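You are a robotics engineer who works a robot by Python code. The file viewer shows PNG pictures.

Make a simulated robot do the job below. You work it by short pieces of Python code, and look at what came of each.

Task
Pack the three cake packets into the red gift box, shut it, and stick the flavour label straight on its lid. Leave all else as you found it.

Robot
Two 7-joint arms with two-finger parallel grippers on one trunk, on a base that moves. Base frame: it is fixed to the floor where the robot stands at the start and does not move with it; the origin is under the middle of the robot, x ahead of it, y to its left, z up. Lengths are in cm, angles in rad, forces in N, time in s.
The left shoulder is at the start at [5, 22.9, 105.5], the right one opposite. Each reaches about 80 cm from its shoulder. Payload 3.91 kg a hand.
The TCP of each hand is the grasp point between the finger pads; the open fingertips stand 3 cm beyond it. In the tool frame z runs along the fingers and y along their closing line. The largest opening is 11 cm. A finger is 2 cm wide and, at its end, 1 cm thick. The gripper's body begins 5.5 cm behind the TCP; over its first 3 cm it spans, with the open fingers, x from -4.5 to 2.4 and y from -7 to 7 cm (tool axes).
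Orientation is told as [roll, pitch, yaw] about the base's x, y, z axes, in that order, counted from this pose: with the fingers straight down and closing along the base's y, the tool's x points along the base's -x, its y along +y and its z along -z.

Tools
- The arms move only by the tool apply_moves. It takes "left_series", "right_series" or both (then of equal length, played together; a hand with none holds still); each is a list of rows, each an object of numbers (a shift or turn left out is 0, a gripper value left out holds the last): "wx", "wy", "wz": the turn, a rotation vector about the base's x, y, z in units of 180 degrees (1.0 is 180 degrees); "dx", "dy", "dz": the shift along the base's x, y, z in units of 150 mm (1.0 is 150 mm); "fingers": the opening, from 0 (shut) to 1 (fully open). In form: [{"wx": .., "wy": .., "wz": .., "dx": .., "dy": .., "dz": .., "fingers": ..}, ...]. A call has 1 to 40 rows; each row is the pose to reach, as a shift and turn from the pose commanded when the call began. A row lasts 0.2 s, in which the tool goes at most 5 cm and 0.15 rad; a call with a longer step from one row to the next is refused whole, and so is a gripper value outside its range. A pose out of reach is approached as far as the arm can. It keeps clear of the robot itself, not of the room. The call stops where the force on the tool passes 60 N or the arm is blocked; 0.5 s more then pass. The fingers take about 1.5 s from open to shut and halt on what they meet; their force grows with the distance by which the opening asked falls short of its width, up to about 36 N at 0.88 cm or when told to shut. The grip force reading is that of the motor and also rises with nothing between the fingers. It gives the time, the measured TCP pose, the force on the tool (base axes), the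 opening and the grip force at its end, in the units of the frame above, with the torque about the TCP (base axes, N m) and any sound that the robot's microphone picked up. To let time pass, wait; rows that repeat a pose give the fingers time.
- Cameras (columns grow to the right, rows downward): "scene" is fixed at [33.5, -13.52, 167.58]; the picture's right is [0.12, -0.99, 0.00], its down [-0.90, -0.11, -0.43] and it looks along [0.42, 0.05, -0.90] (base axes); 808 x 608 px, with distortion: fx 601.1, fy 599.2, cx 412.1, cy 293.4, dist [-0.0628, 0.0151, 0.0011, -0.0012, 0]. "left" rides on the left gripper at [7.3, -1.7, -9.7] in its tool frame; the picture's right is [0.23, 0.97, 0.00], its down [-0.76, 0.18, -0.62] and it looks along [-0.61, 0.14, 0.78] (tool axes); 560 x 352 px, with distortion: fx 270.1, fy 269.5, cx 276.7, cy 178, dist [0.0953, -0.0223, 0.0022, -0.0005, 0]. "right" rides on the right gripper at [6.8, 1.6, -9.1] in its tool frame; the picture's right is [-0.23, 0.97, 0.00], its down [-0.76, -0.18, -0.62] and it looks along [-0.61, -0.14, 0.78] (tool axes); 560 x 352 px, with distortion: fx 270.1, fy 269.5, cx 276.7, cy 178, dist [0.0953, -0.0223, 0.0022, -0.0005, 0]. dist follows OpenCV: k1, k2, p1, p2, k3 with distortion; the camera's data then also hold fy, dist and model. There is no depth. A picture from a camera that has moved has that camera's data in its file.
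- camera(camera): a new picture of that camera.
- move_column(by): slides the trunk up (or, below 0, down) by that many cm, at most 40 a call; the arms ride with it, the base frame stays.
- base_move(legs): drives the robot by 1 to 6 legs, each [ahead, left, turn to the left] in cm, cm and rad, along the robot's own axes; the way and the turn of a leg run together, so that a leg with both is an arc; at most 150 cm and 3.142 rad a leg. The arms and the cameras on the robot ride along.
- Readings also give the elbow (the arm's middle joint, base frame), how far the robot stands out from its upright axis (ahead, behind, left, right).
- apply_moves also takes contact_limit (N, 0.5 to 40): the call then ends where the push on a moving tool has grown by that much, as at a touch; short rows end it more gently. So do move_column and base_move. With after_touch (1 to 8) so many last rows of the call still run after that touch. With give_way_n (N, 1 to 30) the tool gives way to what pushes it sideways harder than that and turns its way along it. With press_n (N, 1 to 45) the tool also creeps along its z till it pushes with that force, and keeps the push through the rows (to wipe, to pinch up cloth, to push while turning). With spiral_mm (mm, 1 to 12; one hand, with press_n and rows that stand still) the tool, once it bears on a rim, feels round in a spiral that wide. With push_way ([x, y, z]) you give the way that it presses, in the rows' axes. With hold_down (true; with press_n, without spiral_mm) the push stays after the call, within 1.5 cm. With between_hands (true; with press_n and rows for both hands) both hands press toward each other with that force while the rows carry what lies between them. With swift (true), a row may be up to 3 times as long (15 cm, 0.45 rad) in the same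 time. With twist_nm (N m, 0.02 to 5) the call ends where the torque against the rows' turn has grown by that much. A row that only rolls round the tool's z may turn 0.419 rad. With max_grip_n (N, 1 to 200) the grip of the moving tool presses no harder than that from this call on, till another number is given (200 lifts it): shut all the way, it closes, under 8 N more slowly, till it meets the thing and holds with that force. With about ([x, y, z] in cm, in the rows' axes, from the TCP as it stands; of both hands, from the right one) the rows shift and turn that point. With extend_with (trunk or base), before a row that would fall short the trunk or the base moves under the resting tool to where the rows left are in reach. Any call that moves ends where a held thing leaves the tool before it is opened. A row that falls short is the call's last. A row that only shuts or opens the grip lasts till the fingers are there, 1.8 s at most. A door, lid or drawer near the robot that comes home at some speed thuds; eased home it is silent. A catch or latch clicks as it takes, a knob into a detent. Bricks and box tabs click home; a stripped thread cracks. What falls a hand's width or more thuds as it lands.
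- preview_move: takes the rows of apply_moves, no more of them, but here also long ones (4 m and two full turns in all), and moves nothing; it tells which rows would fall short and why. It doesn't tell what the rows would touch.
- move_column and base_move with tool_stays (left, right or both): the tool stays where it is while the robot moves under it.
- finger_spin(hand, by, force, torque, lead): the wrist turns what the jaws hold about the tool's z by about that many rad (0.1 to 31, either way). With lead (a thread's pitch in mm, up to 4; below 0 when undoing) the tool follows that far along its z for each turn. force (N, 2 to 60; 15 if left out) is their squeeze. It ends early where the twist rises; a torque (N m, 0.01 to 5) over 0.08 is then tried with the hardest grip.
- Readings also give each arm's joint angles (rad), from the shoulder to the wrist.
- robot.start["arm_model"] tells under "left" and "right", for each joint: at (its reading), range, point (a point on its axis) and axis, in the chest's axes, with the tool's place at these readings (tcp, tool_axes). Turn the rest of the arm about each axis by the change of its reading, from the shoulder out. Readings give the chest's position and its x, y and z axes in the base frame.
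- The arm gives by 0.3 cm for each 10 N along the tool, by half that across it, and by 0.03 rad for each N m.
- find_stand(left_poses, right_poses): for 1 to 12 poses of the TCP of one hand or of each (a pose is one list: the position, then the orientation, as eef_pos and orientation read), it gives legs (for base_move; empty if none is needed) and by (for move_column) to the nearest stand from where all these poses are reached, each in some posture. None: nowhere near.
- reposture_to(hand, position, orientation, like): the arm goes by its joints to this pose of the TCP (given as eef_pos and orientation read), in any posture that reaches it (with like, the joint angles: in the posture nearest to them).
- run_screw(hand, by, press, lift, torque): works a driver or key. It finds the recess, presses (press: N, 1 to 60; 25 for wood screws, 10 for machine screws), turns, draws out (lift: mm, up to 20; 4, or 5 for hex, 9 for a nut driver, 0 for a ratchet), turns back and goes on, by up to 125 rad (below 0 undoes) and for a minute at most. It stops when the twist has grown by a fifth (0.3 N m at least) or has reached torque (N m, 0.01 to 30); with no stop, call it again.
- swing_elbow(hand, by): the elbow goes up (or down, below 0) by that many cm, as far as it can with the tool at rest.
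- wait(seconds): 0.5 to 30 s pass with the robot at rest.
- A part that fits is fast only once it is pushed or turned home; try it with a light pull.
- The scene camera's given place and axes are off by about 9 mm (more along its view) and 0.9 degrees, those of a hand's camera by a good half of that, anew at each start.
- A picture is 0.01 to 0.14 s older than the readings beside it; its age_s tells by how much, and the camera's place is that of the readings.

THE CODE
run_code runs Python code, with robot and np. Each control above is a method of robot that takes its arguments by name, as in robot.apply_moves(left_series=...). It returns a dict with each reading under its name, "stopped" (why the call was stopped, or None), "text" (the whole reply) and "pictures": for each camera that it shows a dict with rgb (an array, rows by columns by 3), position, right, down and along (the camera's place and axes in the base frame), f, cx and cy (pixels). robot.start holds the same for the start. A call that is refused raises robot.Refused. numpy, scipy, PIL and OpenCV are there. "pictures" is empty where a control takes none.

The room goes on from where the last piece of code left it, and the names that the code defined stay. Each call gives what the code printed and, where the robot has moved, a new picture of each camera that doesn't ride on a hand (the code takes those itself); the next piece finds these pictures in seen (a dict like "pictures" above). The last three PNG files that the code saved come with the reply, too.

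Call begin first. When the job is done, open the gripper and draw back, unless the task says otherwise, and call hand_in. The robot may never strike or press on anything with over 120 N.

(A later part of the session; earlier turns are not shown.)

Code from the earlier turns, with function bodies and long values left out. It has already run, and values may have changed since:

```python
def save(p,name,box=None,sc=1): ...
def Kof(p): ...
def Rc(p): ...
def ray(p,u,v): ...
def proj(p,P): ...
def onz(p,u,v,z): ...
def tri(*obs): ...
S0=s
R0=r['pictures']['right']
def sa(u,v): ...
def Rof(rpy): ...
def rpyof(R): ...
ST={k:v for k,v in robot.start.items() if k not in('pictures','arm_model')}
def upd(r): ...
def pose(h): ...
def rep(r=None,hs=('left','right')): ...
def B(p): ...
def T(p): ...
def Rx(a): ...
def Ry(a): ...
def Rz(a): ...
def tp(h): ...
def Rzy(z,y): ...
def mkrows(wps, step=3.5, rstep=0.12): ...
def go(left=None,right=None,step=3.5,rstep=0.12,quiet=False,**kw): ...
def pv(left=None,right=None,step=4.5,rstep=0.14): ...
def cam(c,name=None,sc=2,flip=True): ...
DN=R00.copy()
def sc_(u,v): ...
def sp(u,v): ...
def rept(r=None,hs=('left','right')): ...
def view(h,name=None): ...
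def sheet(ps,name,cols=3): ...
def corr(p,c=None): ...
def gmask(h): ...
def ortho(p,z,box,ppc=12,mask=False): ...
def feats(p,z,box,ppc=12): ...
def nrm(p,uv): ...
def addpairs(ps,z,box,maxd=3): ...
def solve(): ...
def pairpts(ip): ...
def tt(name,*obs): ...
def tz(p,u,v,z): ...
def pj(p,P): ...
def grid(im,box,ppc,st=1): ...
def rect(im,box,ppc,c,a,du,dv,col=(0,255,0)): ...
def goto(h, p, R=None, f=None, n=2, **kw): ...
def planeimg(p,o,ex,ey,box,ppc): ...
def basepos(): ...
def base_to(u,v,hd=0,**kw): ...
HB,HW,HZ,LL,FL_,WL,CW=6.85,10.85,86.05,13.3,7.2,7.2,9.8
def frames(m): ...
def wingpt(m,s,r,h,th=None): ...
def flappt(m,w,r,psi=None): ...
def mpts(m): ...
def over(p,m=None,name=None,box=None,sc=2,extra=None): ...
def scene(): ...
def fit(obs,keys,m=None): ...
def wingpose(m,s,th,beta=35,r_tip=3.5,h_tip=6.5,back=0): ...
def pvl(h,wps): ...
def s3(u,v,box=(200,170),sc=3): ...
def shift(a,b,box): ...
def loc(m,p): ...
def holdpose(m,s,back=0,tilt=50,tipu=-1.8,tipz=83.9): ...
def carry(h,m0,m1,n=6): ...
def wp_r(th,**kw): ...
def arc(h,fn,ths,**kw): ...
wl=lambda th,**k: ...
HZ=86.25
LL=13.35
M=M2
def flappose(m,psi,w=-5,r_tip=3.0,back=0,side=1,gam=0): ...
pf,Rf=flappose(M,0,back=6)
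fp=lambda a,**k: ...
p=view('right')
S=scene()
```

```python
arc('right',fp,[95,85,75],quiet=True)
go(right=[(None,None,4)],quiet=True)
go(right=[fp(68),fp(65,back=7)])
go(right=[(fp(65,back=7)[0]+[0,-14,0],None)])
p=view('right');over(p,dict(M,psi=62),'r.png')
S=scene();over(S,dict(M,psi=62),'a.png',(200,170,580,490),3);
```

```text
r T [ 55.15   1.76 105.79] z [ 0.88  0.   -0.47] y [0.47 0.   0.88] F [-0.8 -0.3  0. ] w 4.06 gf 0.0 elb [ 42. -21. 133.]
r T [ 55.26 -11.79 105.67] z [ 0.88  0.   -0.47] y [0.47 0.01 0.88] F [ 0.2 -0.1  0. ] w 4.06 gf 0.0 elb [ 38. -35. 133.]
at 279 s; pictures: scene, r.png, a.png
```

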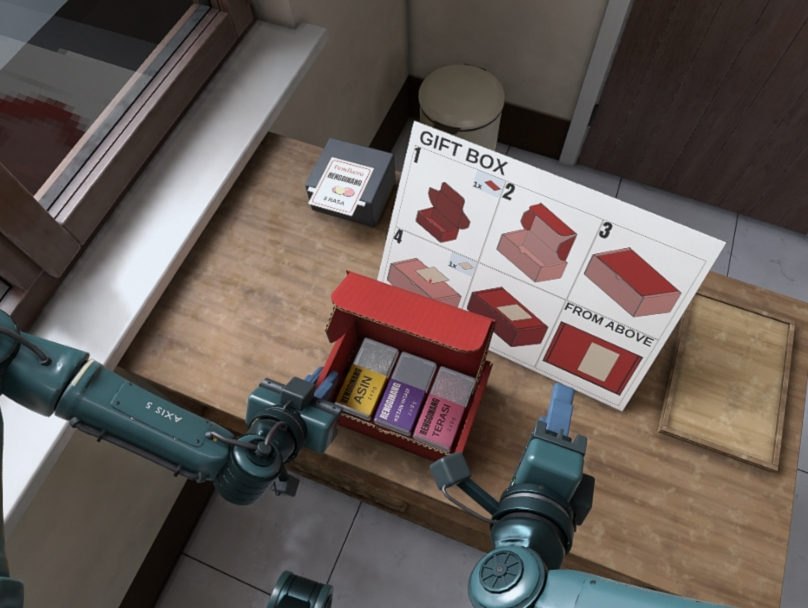

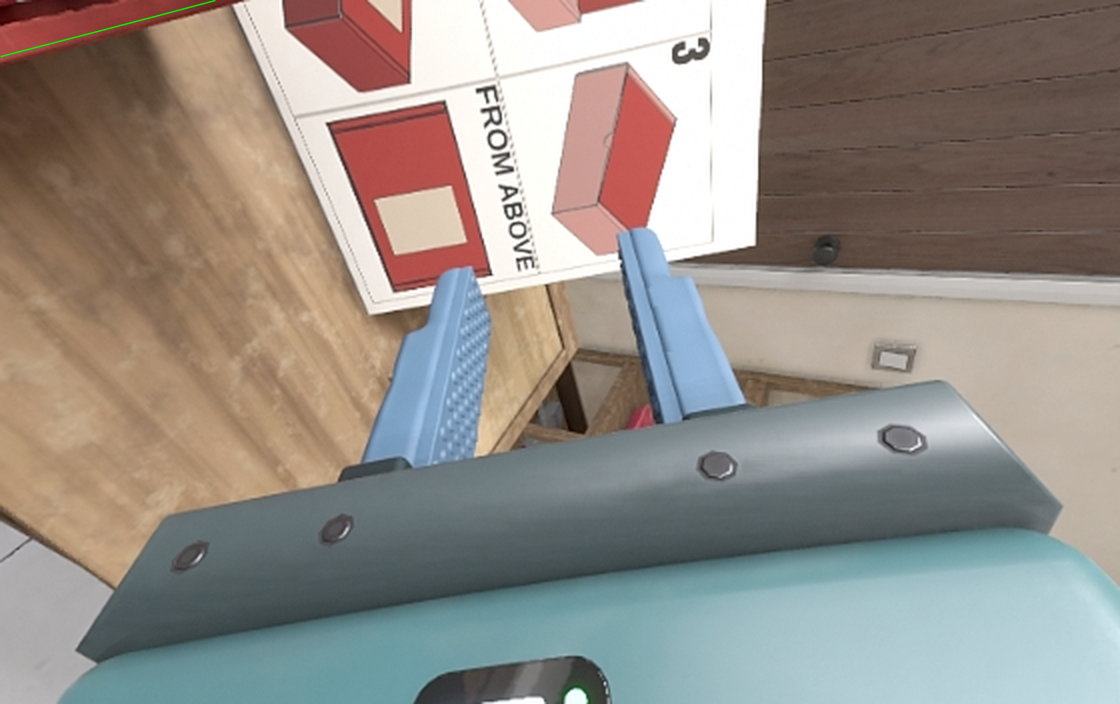

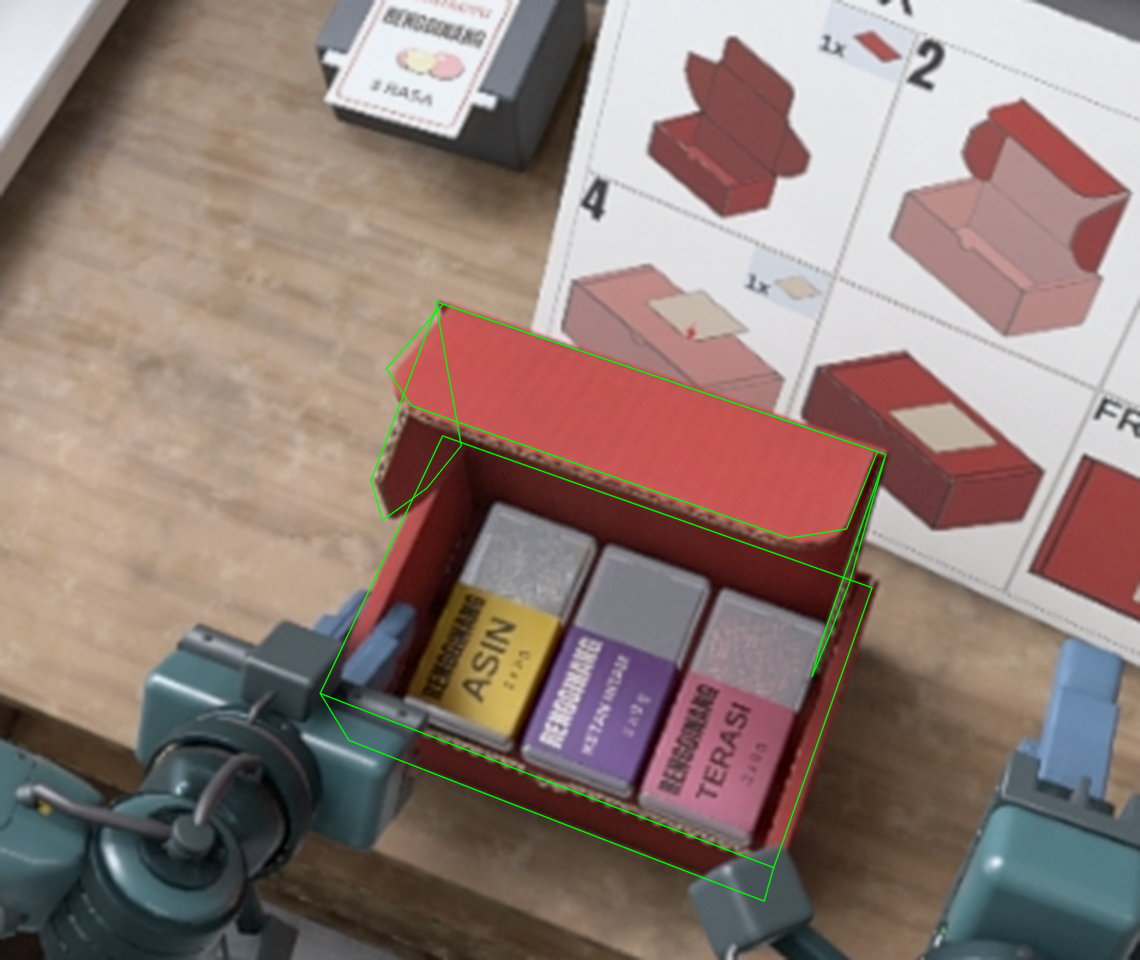

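```python
M['psi']=63
go(left=[(None,None,3.2)],max_grip_n=200,quiet=True)
ph,Rh=tp('left')
go(left=[(ph+[-0.5,0,4.5],Rh),(ph+[-1,6,5.5],Rh),((55,30,96),Ry(-35)@DN)],step=2.5)
def presspose(m,up=0,back=0,camup=True,tilt=4,ov=0.5,u=0.5):
    t=np.radians(tilt);Rb=Rz(m['yaw'])
    z=Rb@[0,-np.cos(t),-np.sin(t)];xu=Rb@[0,-np.sin(t),np.cos(t)];x=xu if camup else -xu
    edge=loc(m,(u,HW-ov,HZ+up))
    return edge+xu*1.0-(3+back)*z,np.array([x,np.cross(z,x),z]).T
print(ST['left_joint angles'])
for cu in (True,False):
    pp,Rp=presspose(M,up=5,back=4,camup=cu)
    mid=(np.array((56,30,97)),Rz(90 if cu else -90)@DN)
    pvl('left',[mid,(pp,Rp),presspose(M,camup=cu)])
mid=[((56,30,97),Rz(a)@DN) for a in(-90,-180,-270)]
pvl('left',mid+[presspose(M,up=5,back=4),presspose(M)])
S=scene();over(S,M,'a.png',(200,170,580,490),3);
```

```text
l T [54.77 29.99 96.08] z [ 0.57 -0.   -0.82] y [ 0.  1. -0.] F [-0.1 -0.2 -0.2] w 3.19 gf 0.1 elb [ 25.  53. 118.]
[1.936, 1.293, -2.124, 2.274, 0.948, -1.045, 1.162]
every row is in reach
every row is in reach
every row is in reach
at 282 s; pictures: scene, a.png
```

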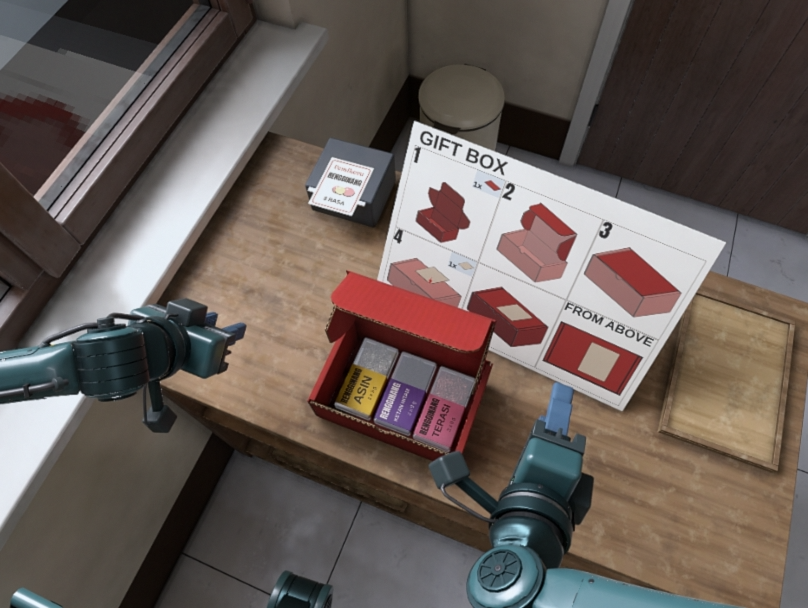

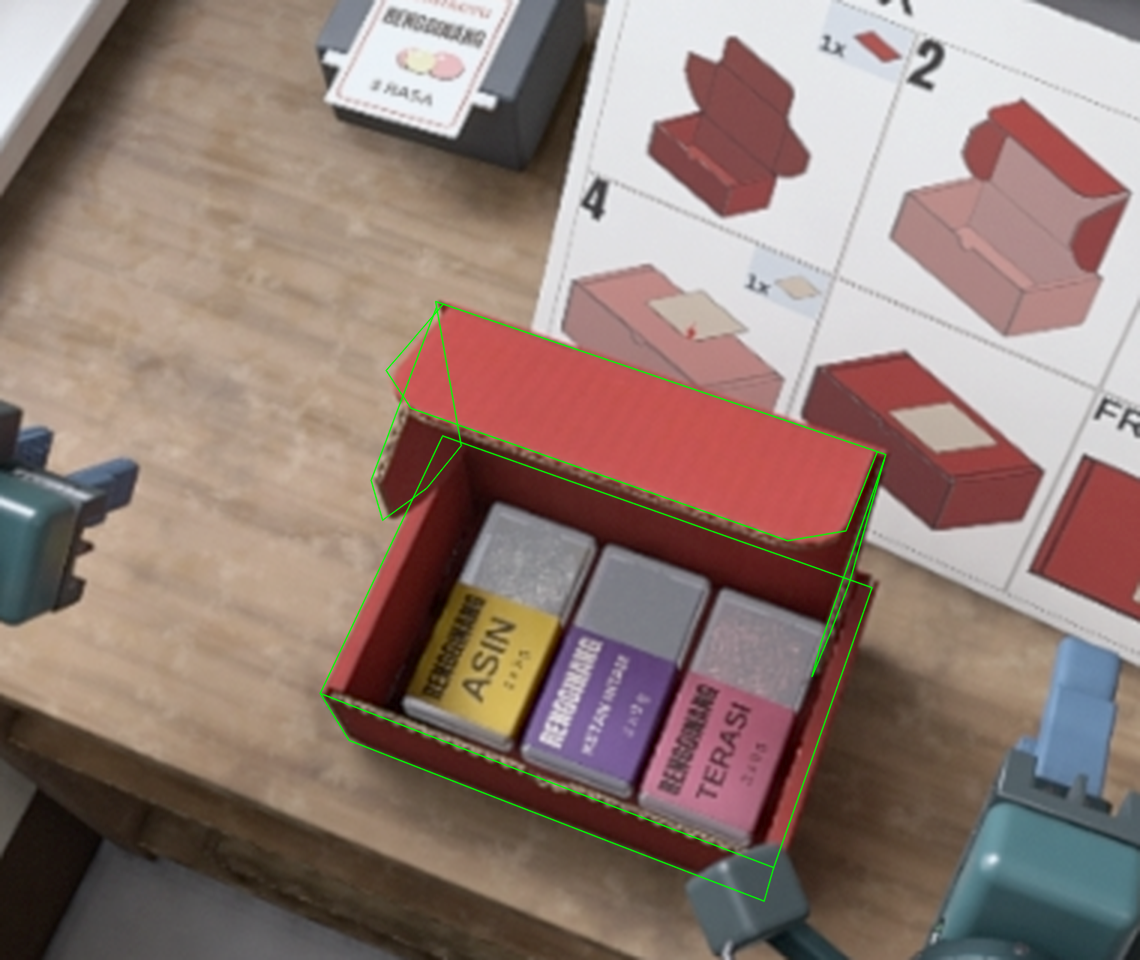

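```python
go(left=[((59,29,97),Rz(45)@DN,7),((60,29,97),Rz(90)@DN)])
print(ST['left_joint angles'])
pp,Rp=presspose(M,up=3,back=4)
r=go(left=[(pp+[0,2,2],Rp),(pp,Rp)])
print(ST['left_joint angles'])
p=view('left');over(p,M,'l.png');
```

```text
l T [60.11 28.91 96.94] z [-0. -0. -1.] y [-1.   -0.01  0.  ] F [0.6 0.5 0.2] w 7.0 gf 0.1 elb [ 36.  46. 122.]
[1.92, 0.864, -2.046, 1.625, 1.791, -1.361, 2.251]
l T [59.77 24.3  90.87] z [ 0.01 -1.   -0.07] y [-1.   -0.   -0.01] F [ 0.4 -0.7  0.4] w 7.0 gf 0.0 elb [ 32.  46. 102.]
[0.827, 0.888, -1.101, 1.126, 2.775, -1.379, 1.257]
at 289 s; pictures: scene, l.png
```

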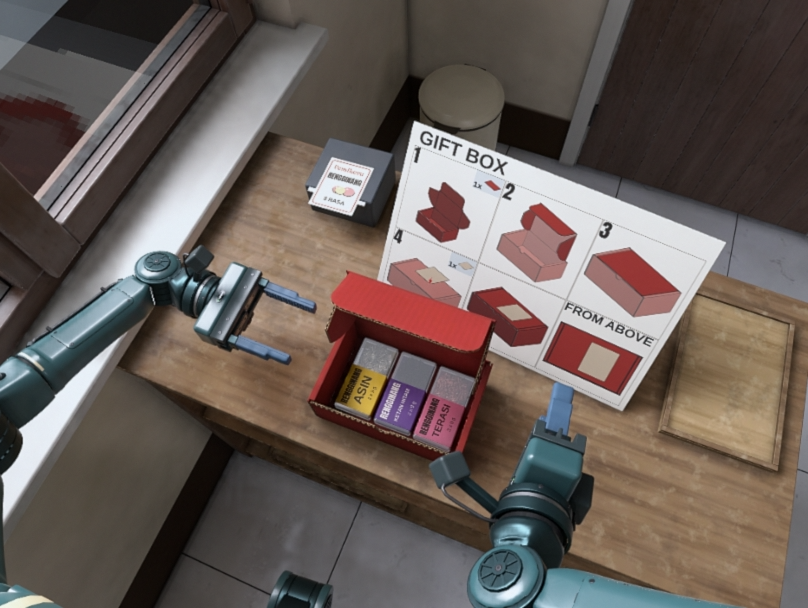

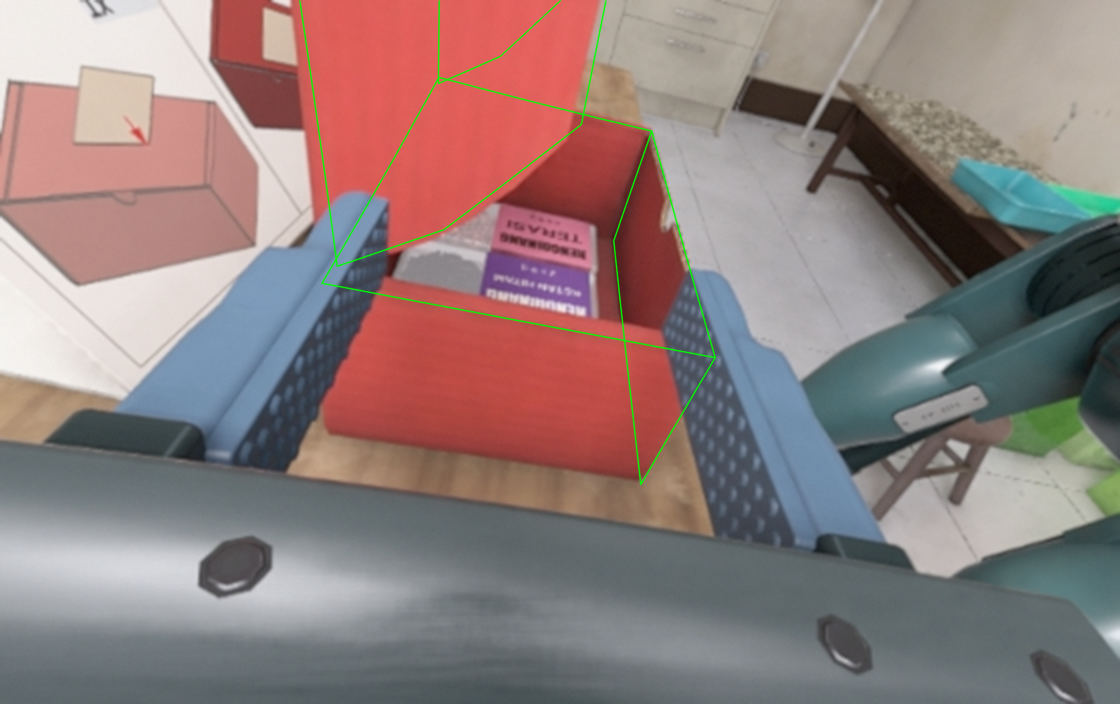

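```python
goto('left',*presspose(M,up=0.7,back=1.5),step=1.5)
goto('left',*presspose(M,up=0.6),step=0.5,contact_limit=3)
r=go(left=[presspose(M,up=-0.5)],step=0.15,contact_limit=2.5)
r=go(left=[(None,None)]*5,press_n=6,push_way=[0,0,-1],hold_down=True)
p=view('left');over(p,M,'l.png')
S=scene();over(S,M,'a.png',(240,250,440,450),5);
```

```text
l T [59.88 21.84 88.27] z [ 0.   -1.   -0.07] y [-1. -0. -0.] F [0.2 0.6 0.1] w 7.0 gf 0.1 elb [32. 44. 99.]
l T [59.75 20.16 87.95] z [ 0.   -1.   -0.07] y [-1. -0. -0.] F [-1.1 -0.1  0.1] w 7.0 gf 0.1 elb [31. 43. 97.]
l T [59.7  20.2  87.59] z [ 0.   -1.   -0.07] y [-1. -0. -0.] F [-0.2 -0.5  1.7] w 7.0 gf 0.0 elb [31. 43. 97.]
  !! stopped in row 4 (left hand): the force on the tool changed by as much as was asked; the commanded pose now lies on the row's line, as far along as the tool got
l T [59.78 20.15 87.66] z [-0.01 -1.   -0.07] y [-1.    0.01 -0.  ] F [ 0.  -0.2  5.4] w 7.01 gf 0.5 elb [31. 43. 97.]
at 295 s; pictures: scene, l.png, a.png
```

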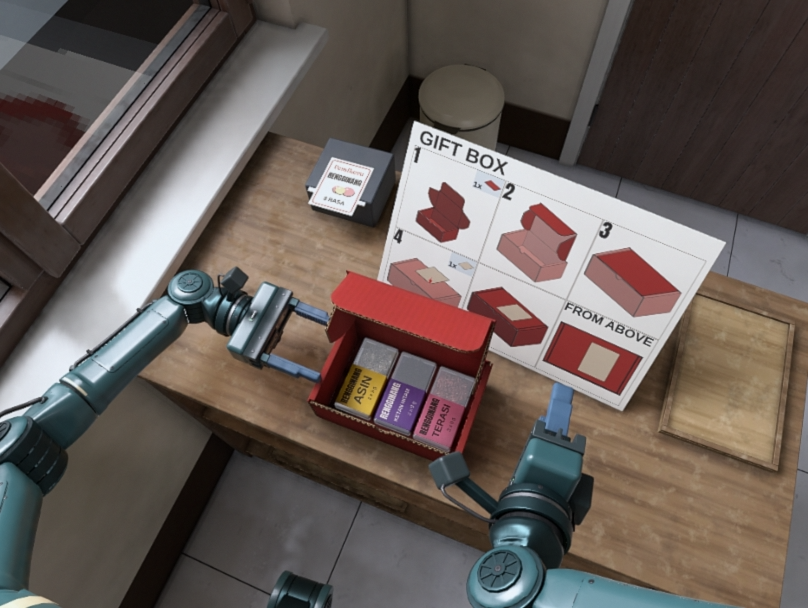

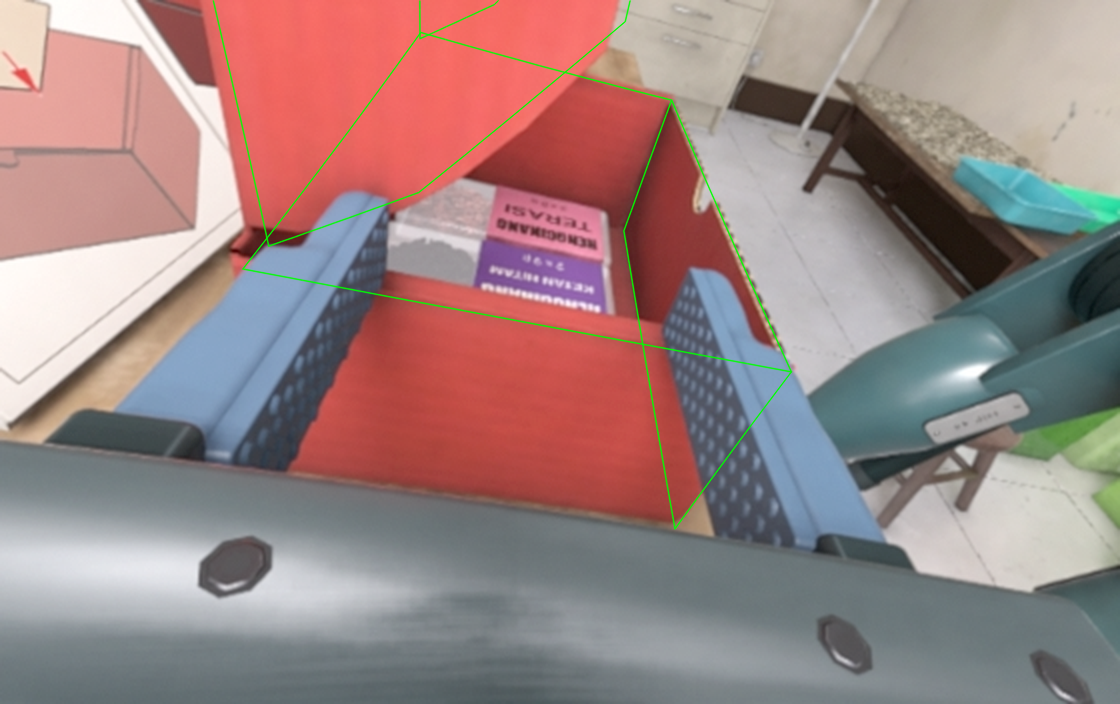

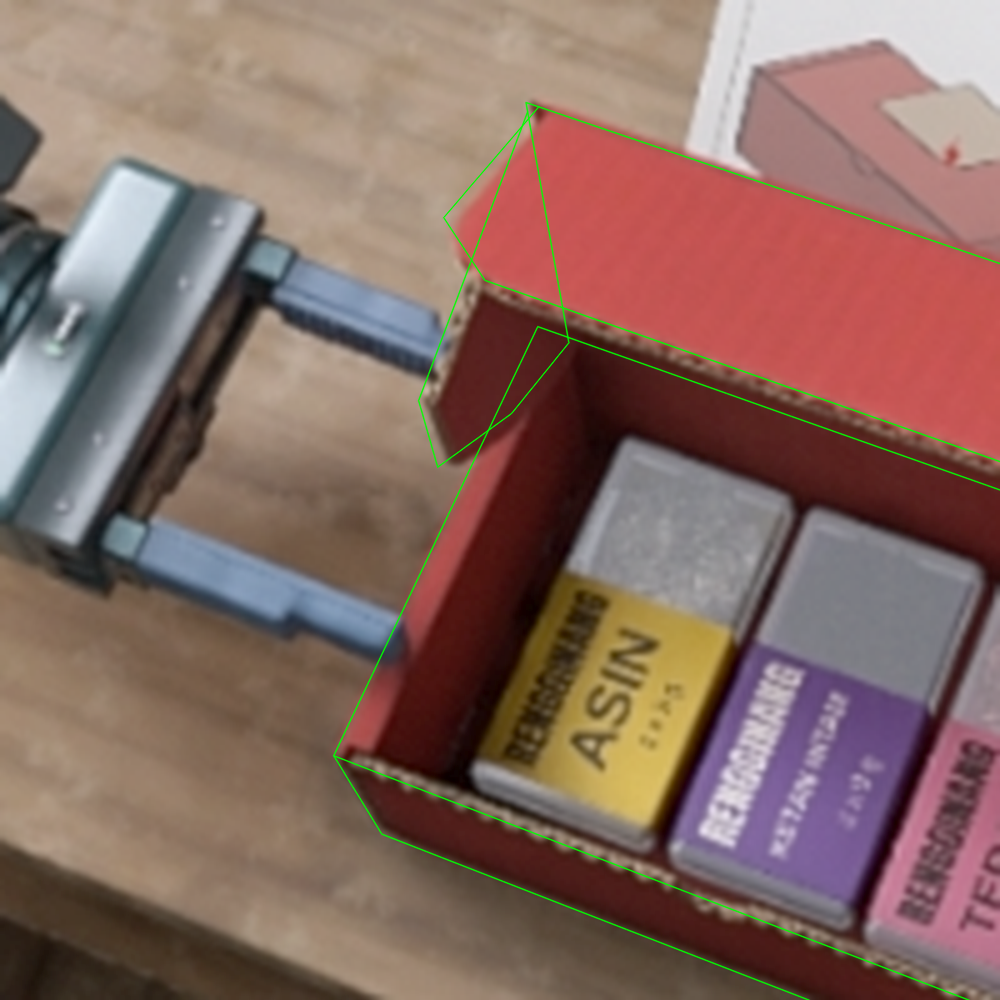

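```python
TK=0.3
def lid2d(phi,psi):
    f=np.radians(phi);t=np.radians(psi);d=np.array([-np.sin(f),np.cos(f)]);n=np.array([-np.cos(f),-np.sin(f)])
    C=LL*d;ef=d*np.cos(t)+n*np.sin(t);nf=-d*np.sin(t)+n*np.cos(t);return C,d,n,ef,nf
VP=1.0
def frompb(Pb,tau,w):
    t=np.radians(tau);y2=np.array([np.cos(t),np.sin(t)]);z2=np.array([np.sin(t),-np.cos(t)])
    c=Pb-y2*w/2-3*z2;Rb=Rz(M['yaw'])
    y=Rb@[y2[0],0,y2[1]];z=Rb@[z2[0],0,z2[1]]
    return frames(M)[2]+Rb@[c[0],VP,c[1]],np.array([np.cross(y,z),y,z]).T,w
def push(phi,a,tau,w,off=0):
    C,d,n,ef,nf=lid2d(phi,90);return frompb(C-a*d-(TK+off)*n,tau,w)
def pinchp(phi,psi,a,b):
    C,d,n,ef,nf=lid2d(phi,psi);Pb=C-a*d-TK*n;Pf=C+b*ef-TK*nf;e=Pb-Pf
    return np.degrees(np.arctan2(e[1],e[0])),np.linalg.norm(e)
def pinch(phi,psi,a=4.5,b=4.5):
    tau,w=pinchp(phi,psi,a,b);return push(phi,a,tau,w)
for ph_,ps_ in [(45,63),(45,90),(45,115),(50,115),(58,115),(66,113)]:
    C,d,n,ef,nf=lid2d(ph_,ps_)
    print(ph_,ps_,np.round(pinchp(ph_,ps_,4.5,4.5),1),'tip outer',C+FL_*ef-TK*nf,'finger',C+4.5*ef-TK*nf)
seq=[push(-3,-4,-3,11,off=1),push(-3,4.5,-5,11,off=1)]+[push(f,4.5,-5-17*max(f,0)/45,11) for f in range(0,46,5)]+[push(45,4.5,-22,8.2)]+[pinch(45,s_) for s_ in range(63,116,6)]+[pinch(f,115) for f in(50,55,60,65)]+[push(f,4.5,0,9) for f in (70,80,90)]
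pvl('right',[((56,-8,110),Rz(-90)@DN)]+seq)
```

```text
45 63 [-13.5   8. ] tip outer [-16.38   7.5 ] finger [-13.81   8.33]
45 90 [-0.   6.8] tip outer [-14.74   4.56] finger [-12.83   6.47]
45 115 [12.5  5.3] tip outer [-12.18   2.78] finger [-11.26   5.31]
50 115 [17.5  5.3] tip outer [-12.38   1.7 ] finger [-11.68   4.31]
58 115 [25.5  5.3] tip outer [-12.5   -0.04] finger [-12.17   2.64]
66 113 [32.5  5.5] tip outer [-12.62  -1.76] finger [-12.57   0.94]
every row is in reach
at 295 s; pictures: scene
```

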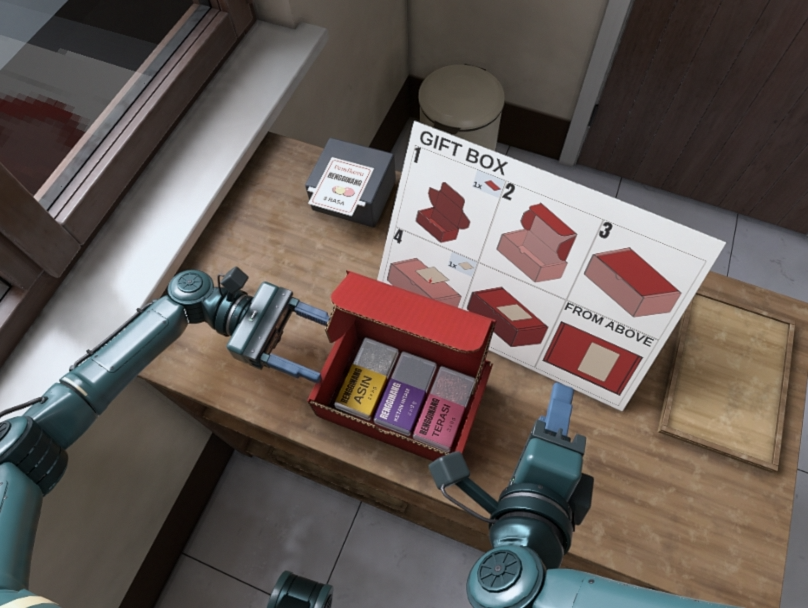

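```python
A=3.5
go(right=[((56,-8,111),Rz(-90)@DN,11),push(-3,-6,-3,11,off=1)])
go(right=[push(-3,A,-5,11,off=0.9)],step=1.5,contact_limit=4)
p=view('right');over(p,M,'r.png')
pu=lambda f: push(f,A,-5-17*max(f,0)/45,11)
go(right=[pu(f) for f in (-3,0,4,8,12,16,20,25)],contact_limit=6)
rept(None,['left'])
M['phi']=25
p=view('left');over(p,M,'l.png')
S=scene();over(S,M,'a.png',(200,170,580,490),3);
```

```text
r T [ 62.95   7.83 108.81] z [-0.05 -0.   -1.  ] y [ 1.    0.   -0.05] F [ 0.7 -1.   0.2] w 11.0 gf 0.1 elb [ 44. -15. 127.]
r T [62.39  8.04 99.61] z [-0.09 -0.01 -1.  ] y [ 1.    0.   -0.09] F [-0.5 -1.   0.6] w 11.0 gf 0.1 elb [ 45. -15. 123.]
r T [57.63  8.13 99.46] z [-0.25  0.01 -0.97] y [ 0.97 -0.01 -0.25] F [ 2.3  0.7 -0.2] w 11.0 gf 0.1 elb [ 46. -17. 123.]
l T [59.79 20.13 87.66] z [-0.01 -1.   -0.07] y [-1.    0.01 -0.  ] F [ 1.2 -0.3  4.7] w 7.0 gf 0.1 elb [31. 43. 97.]
at 305 s; pictures: scene, r.png, l.png, a.png
```

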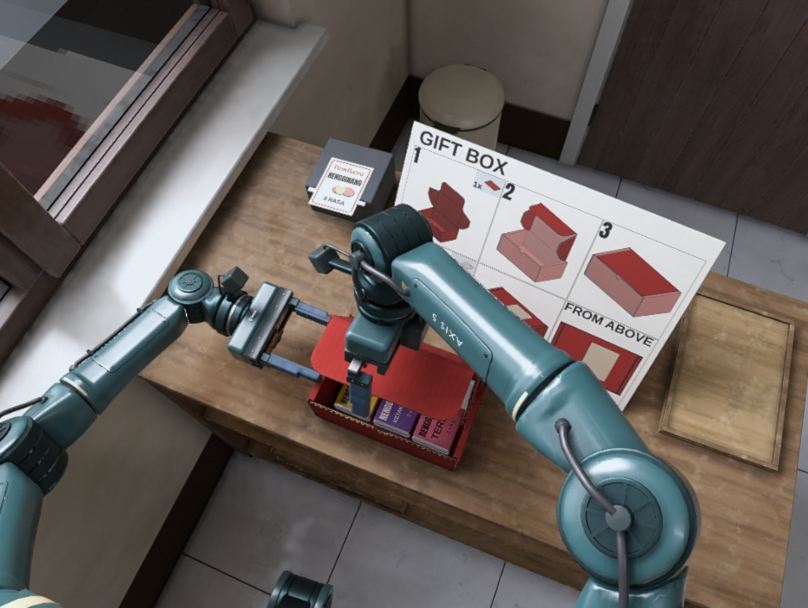

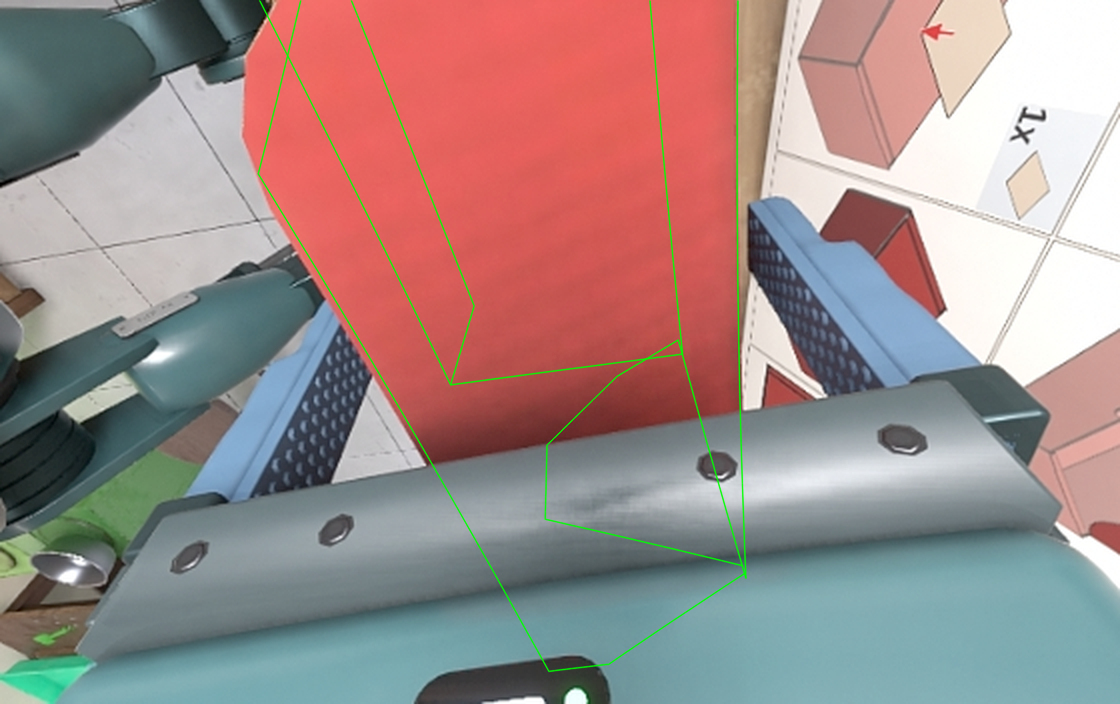

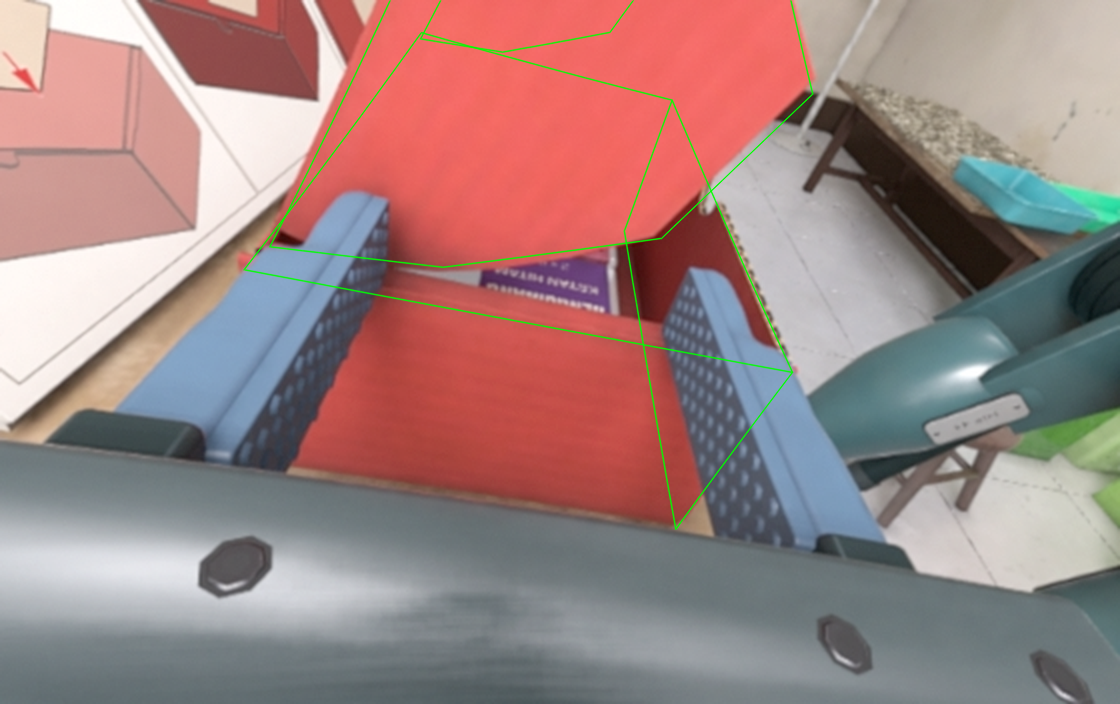

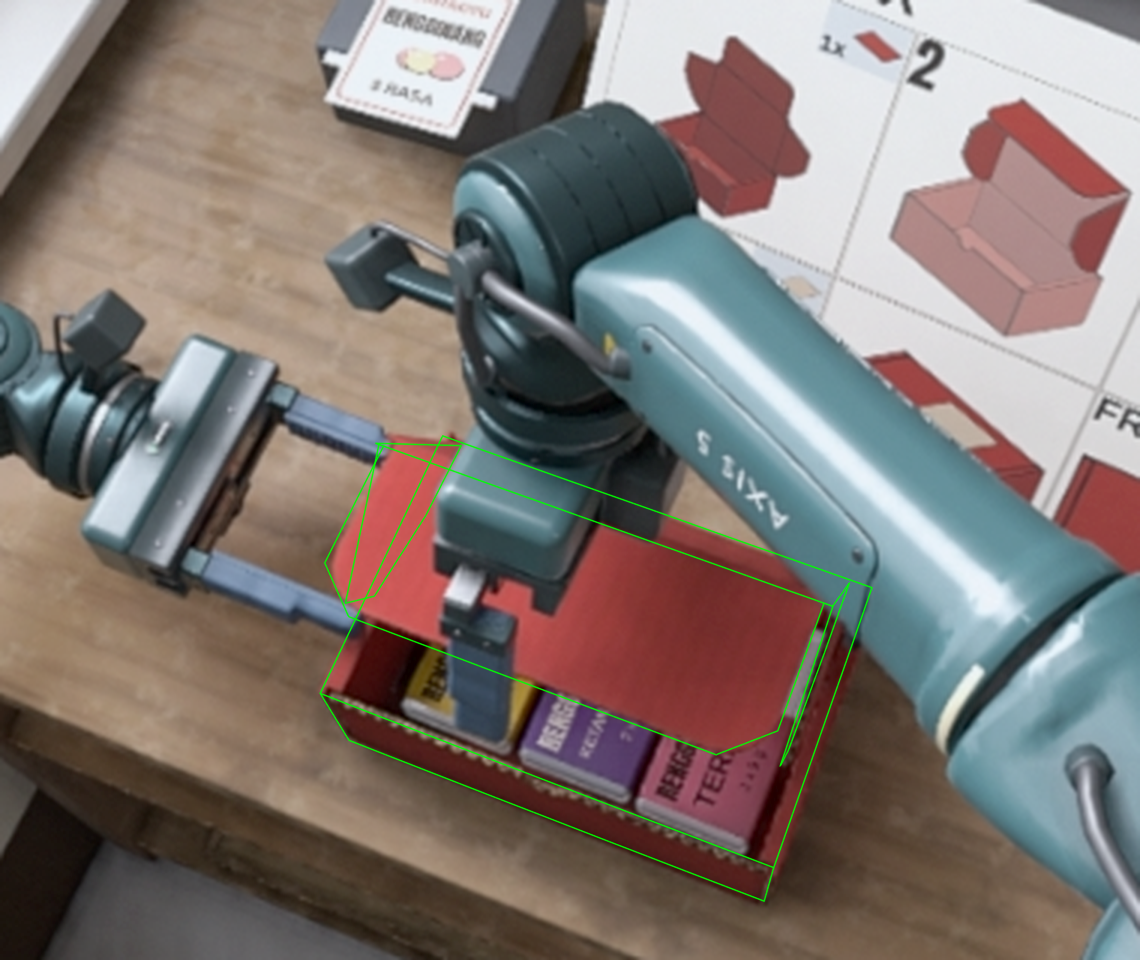

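```python
go(right=[pu(f) for f in (29,33,37,41,45)],contact_limit=4)
rept(None,['left'])
M['phi']=45
p=view('right');over(p,M,'r.png')
p=view('left');over(p,M,'l.png')
S=scene();over(S,M,'a.png',(280,280,520,500),4.5);
```

```text
r T [56.28  7.98 98.96] z [-0.32 -0.   -0.95] y [ 0.95 -0.   -0.32] F [ 2.4 -0.8  1. ] w 11.0 gf 0.0 elb [ 46. -17. 122.]
  !! stopped in row 5 (right hand): the force on the tool changed by as much as was asked; the commanded pose now lies on the row's line, as far along as the tool got
l T [59.76 20.36 87.39] z [-0.   -1.   -0.07] y [-1.  0.  0.] F [0.2 1.1 3.4] w 6.99 gf 0.0 elb [31. 43. 97.]
at 307 s; pictures: scene, r.png, l.png, a.png
```

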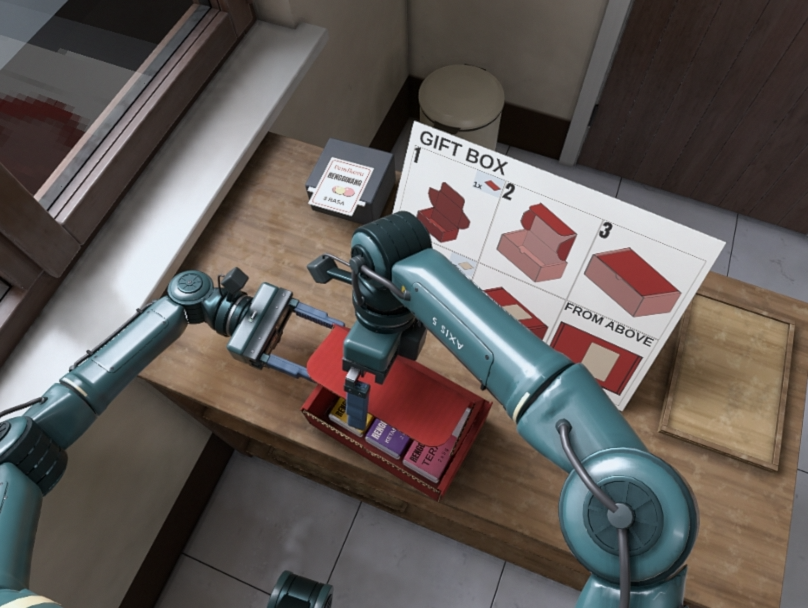

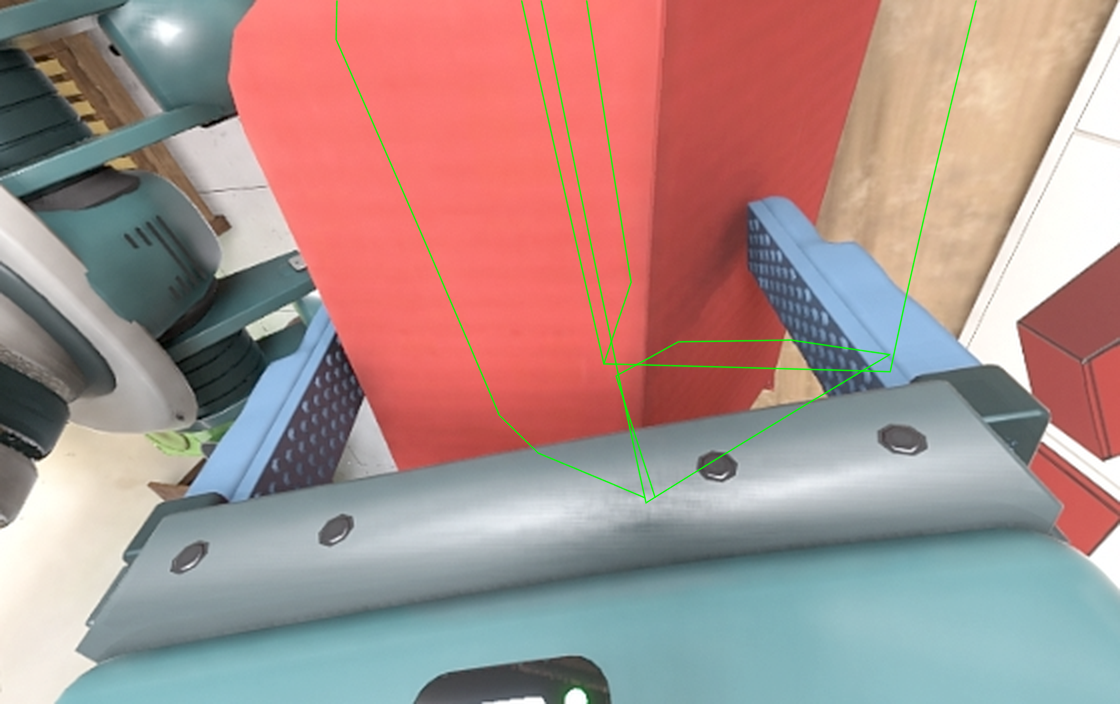

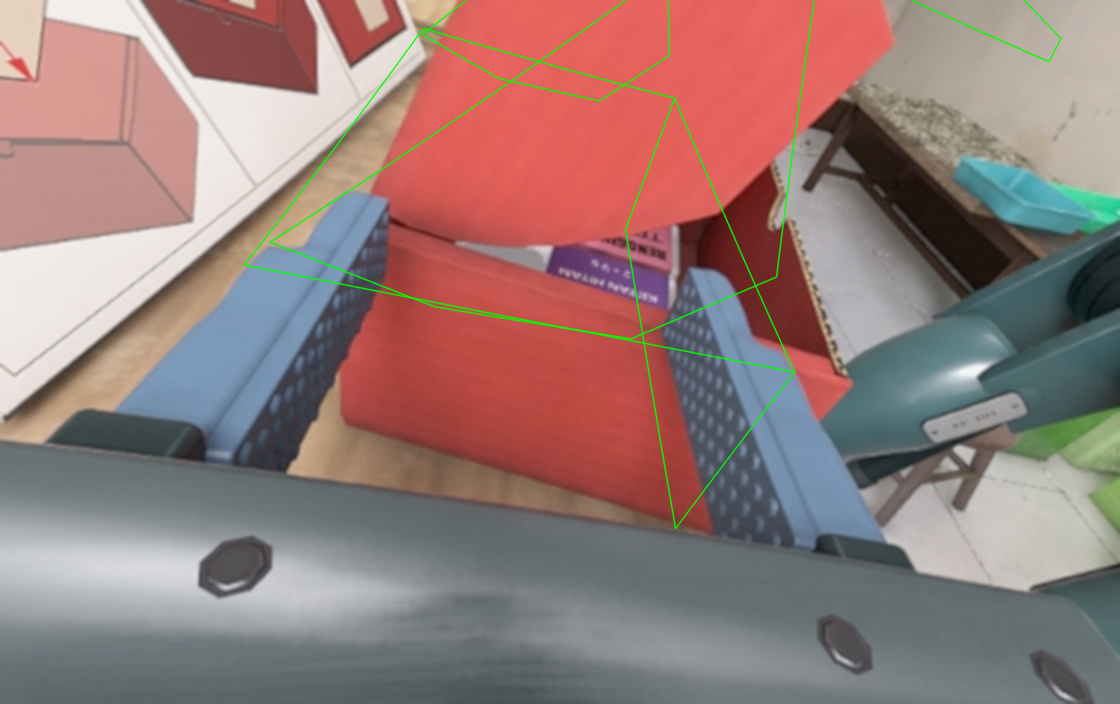

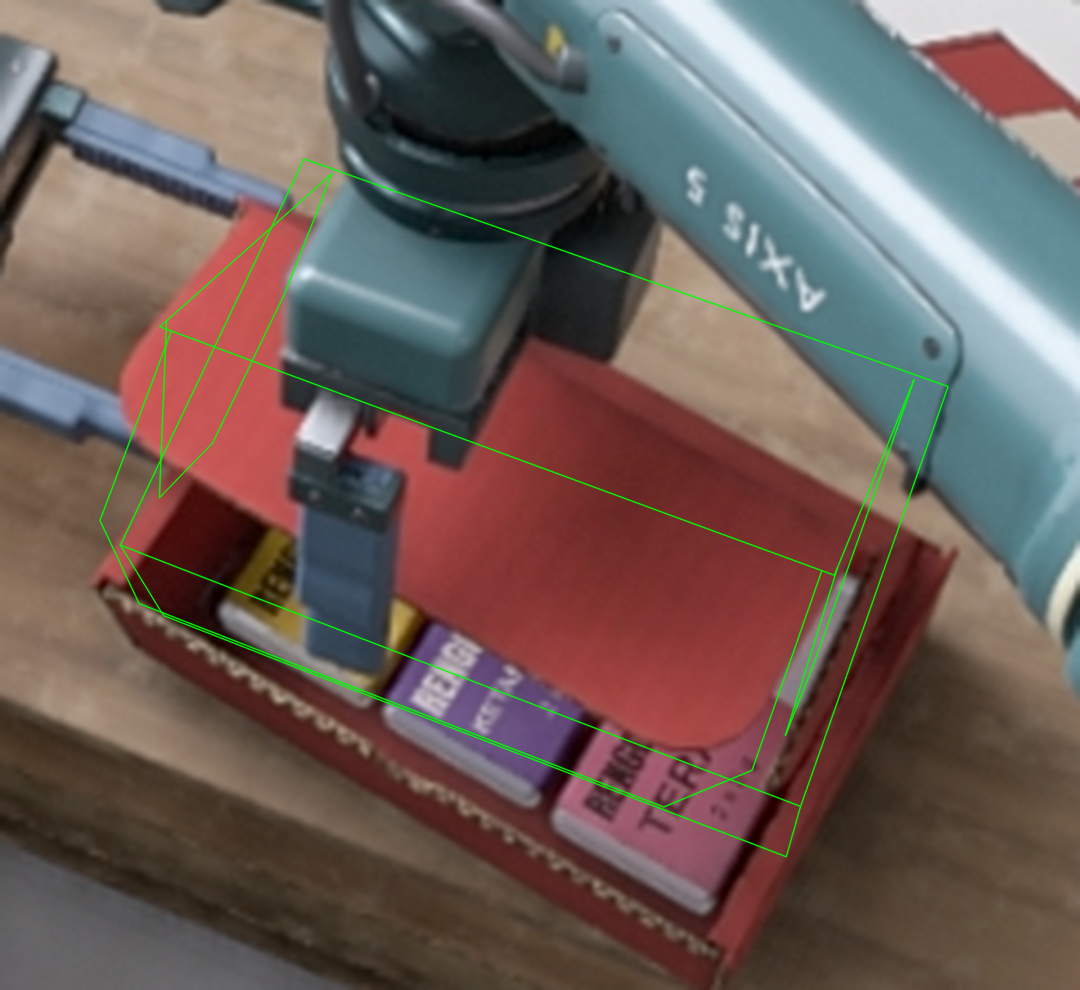

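```python
PL=p
save(S,'a.png',(290,370,510,530),5)
print('table edge',[tz(S0,u,v,78) for u,v in[(213,407),(400,497)]],[tz(R0,u/2,v/2,78) for u,v in[(5,196),(560,209),(1115,211)]])
def s45(u,v): return s3(u,v,(280,280),4.5)
print('FRb',tz(S,440,499,78),'FLb',tz(S,*s45(140,667),78),'FLt',tz(S,*s45(96,583),86.3),'FRt',tz(S,*s45(726,965),86.3),'BRt',tz(S,*s45(955,553),86.3))
tt('FLt',(S,*s45(96,583)),(PL,851/2,380/2))
print('BLb',tz(PL,343/2,422/2,78))
```

```text
table edge [array([48.12, 32.92, 78.  ]), array([46.23,  1.97, 78.  ])] [array([ 47.32, -38.14,  78.  ]), array([47.41, -5.66, 78.  ]), array([47.91, 29.06, 78.  ])]
FRb [47.97 -3.34 78.  ] FLb [50.61 17.83 78.  ] FLt [51.11 18.   86.3 ] FRt [47.51 -3.38 86.3 ] BRt [61.17 -5.69 86.3 ]
FLt [51.05 17.98 86.45] [0.04, 0.04]
BLb [64.89 15.45 78.  ]
at 307 s; pictures: a.png
```

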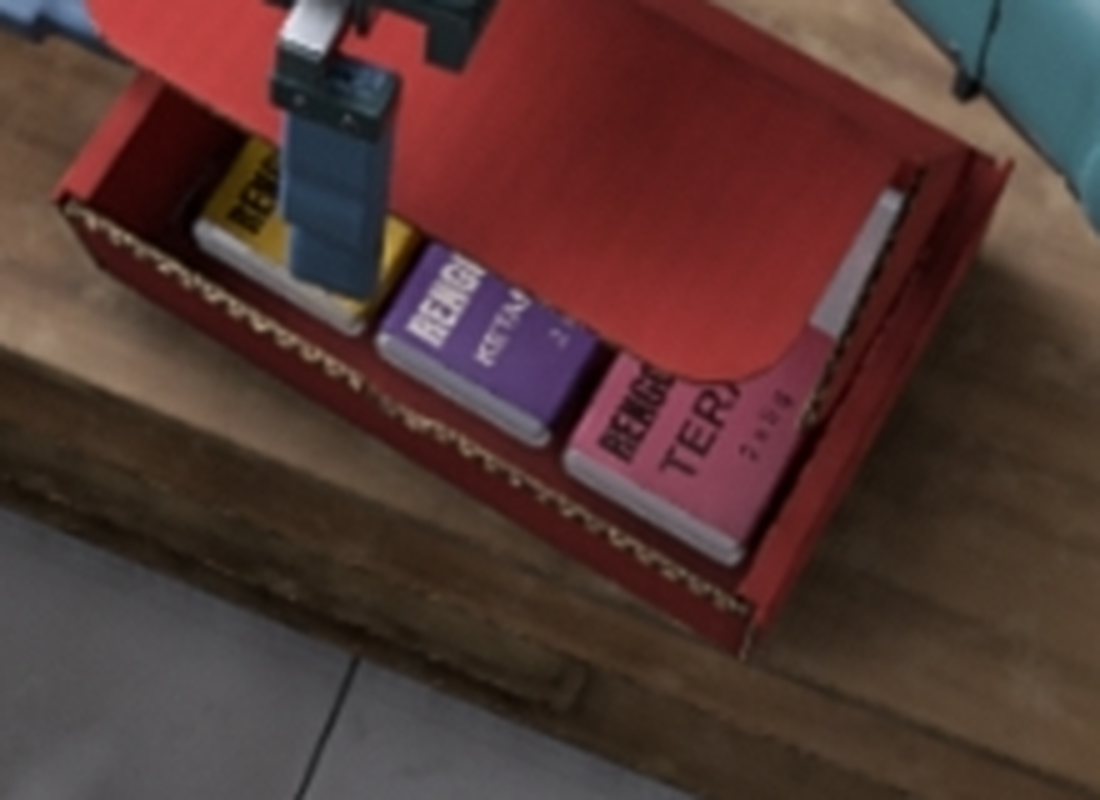

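```python
def s5(u,v): return s3(u,v,(290,370),5)
HZ=86.35
M=fit([(S,'FLt',*s5(55,197)),(S,'FLb',*s5(98,268)),(S,'FRt',*s5(762,622)),(S,'FRb',*s5(742,660)),(S,'BRt',*s5(1013,163)),(PL,'FLt',851/2,380/2),(PL,'BLb',343/2,422/2),(S,'lidR',*s5(922,165)),(PL,'wL1',893/2,42/2)],['u','v','yaw','phi'],dict(M,phi=25))
over(S,M,'a.png',(290,300,510,520),5);over(PL,M,'l.png')
pr,Rr=tp('right')
go(right=[(pr+[1.5,0,0.6],Rr),(pr+[3,0,1.2],Rr),(pr+[4,0,1.6],Rr)],step=0.7,contact_limit=5)
rept(None,['left'])
p=view('right','r.png')
```

```text
{'u': 56.08, 'v': 6.19, 'yaw': -9.52, 'phi': 20.3, 'psi': 63, 'wl': 89.99, 'wr': 89.92} res [ 0.1 -0.1  1.8  1.  -1.  -0.2  1.2  0.6 -1.   0.9 -2.7  1.2  2.4  3.9  1.1  0.7 -0.5 -0.1]
r T [ 60.3    8.07 100.65] z [-0.32 -0.   -0.95] y [ 0.95  0.   -0.32] F [-0.7  0.7  0.4] w 11.0 gf 0.0 elb [ 45. -13. 121.]
l T [59.76 20.37 87.37] z [-0.01 -1.   -0.07] y [-1.    0.01  0.01] F [-0.   0.2  6.2] w 7.0 gf 0.0 elb [31. 43. 97.]
at 309 s; pictures: scene, a.png, l.png, r.png
```

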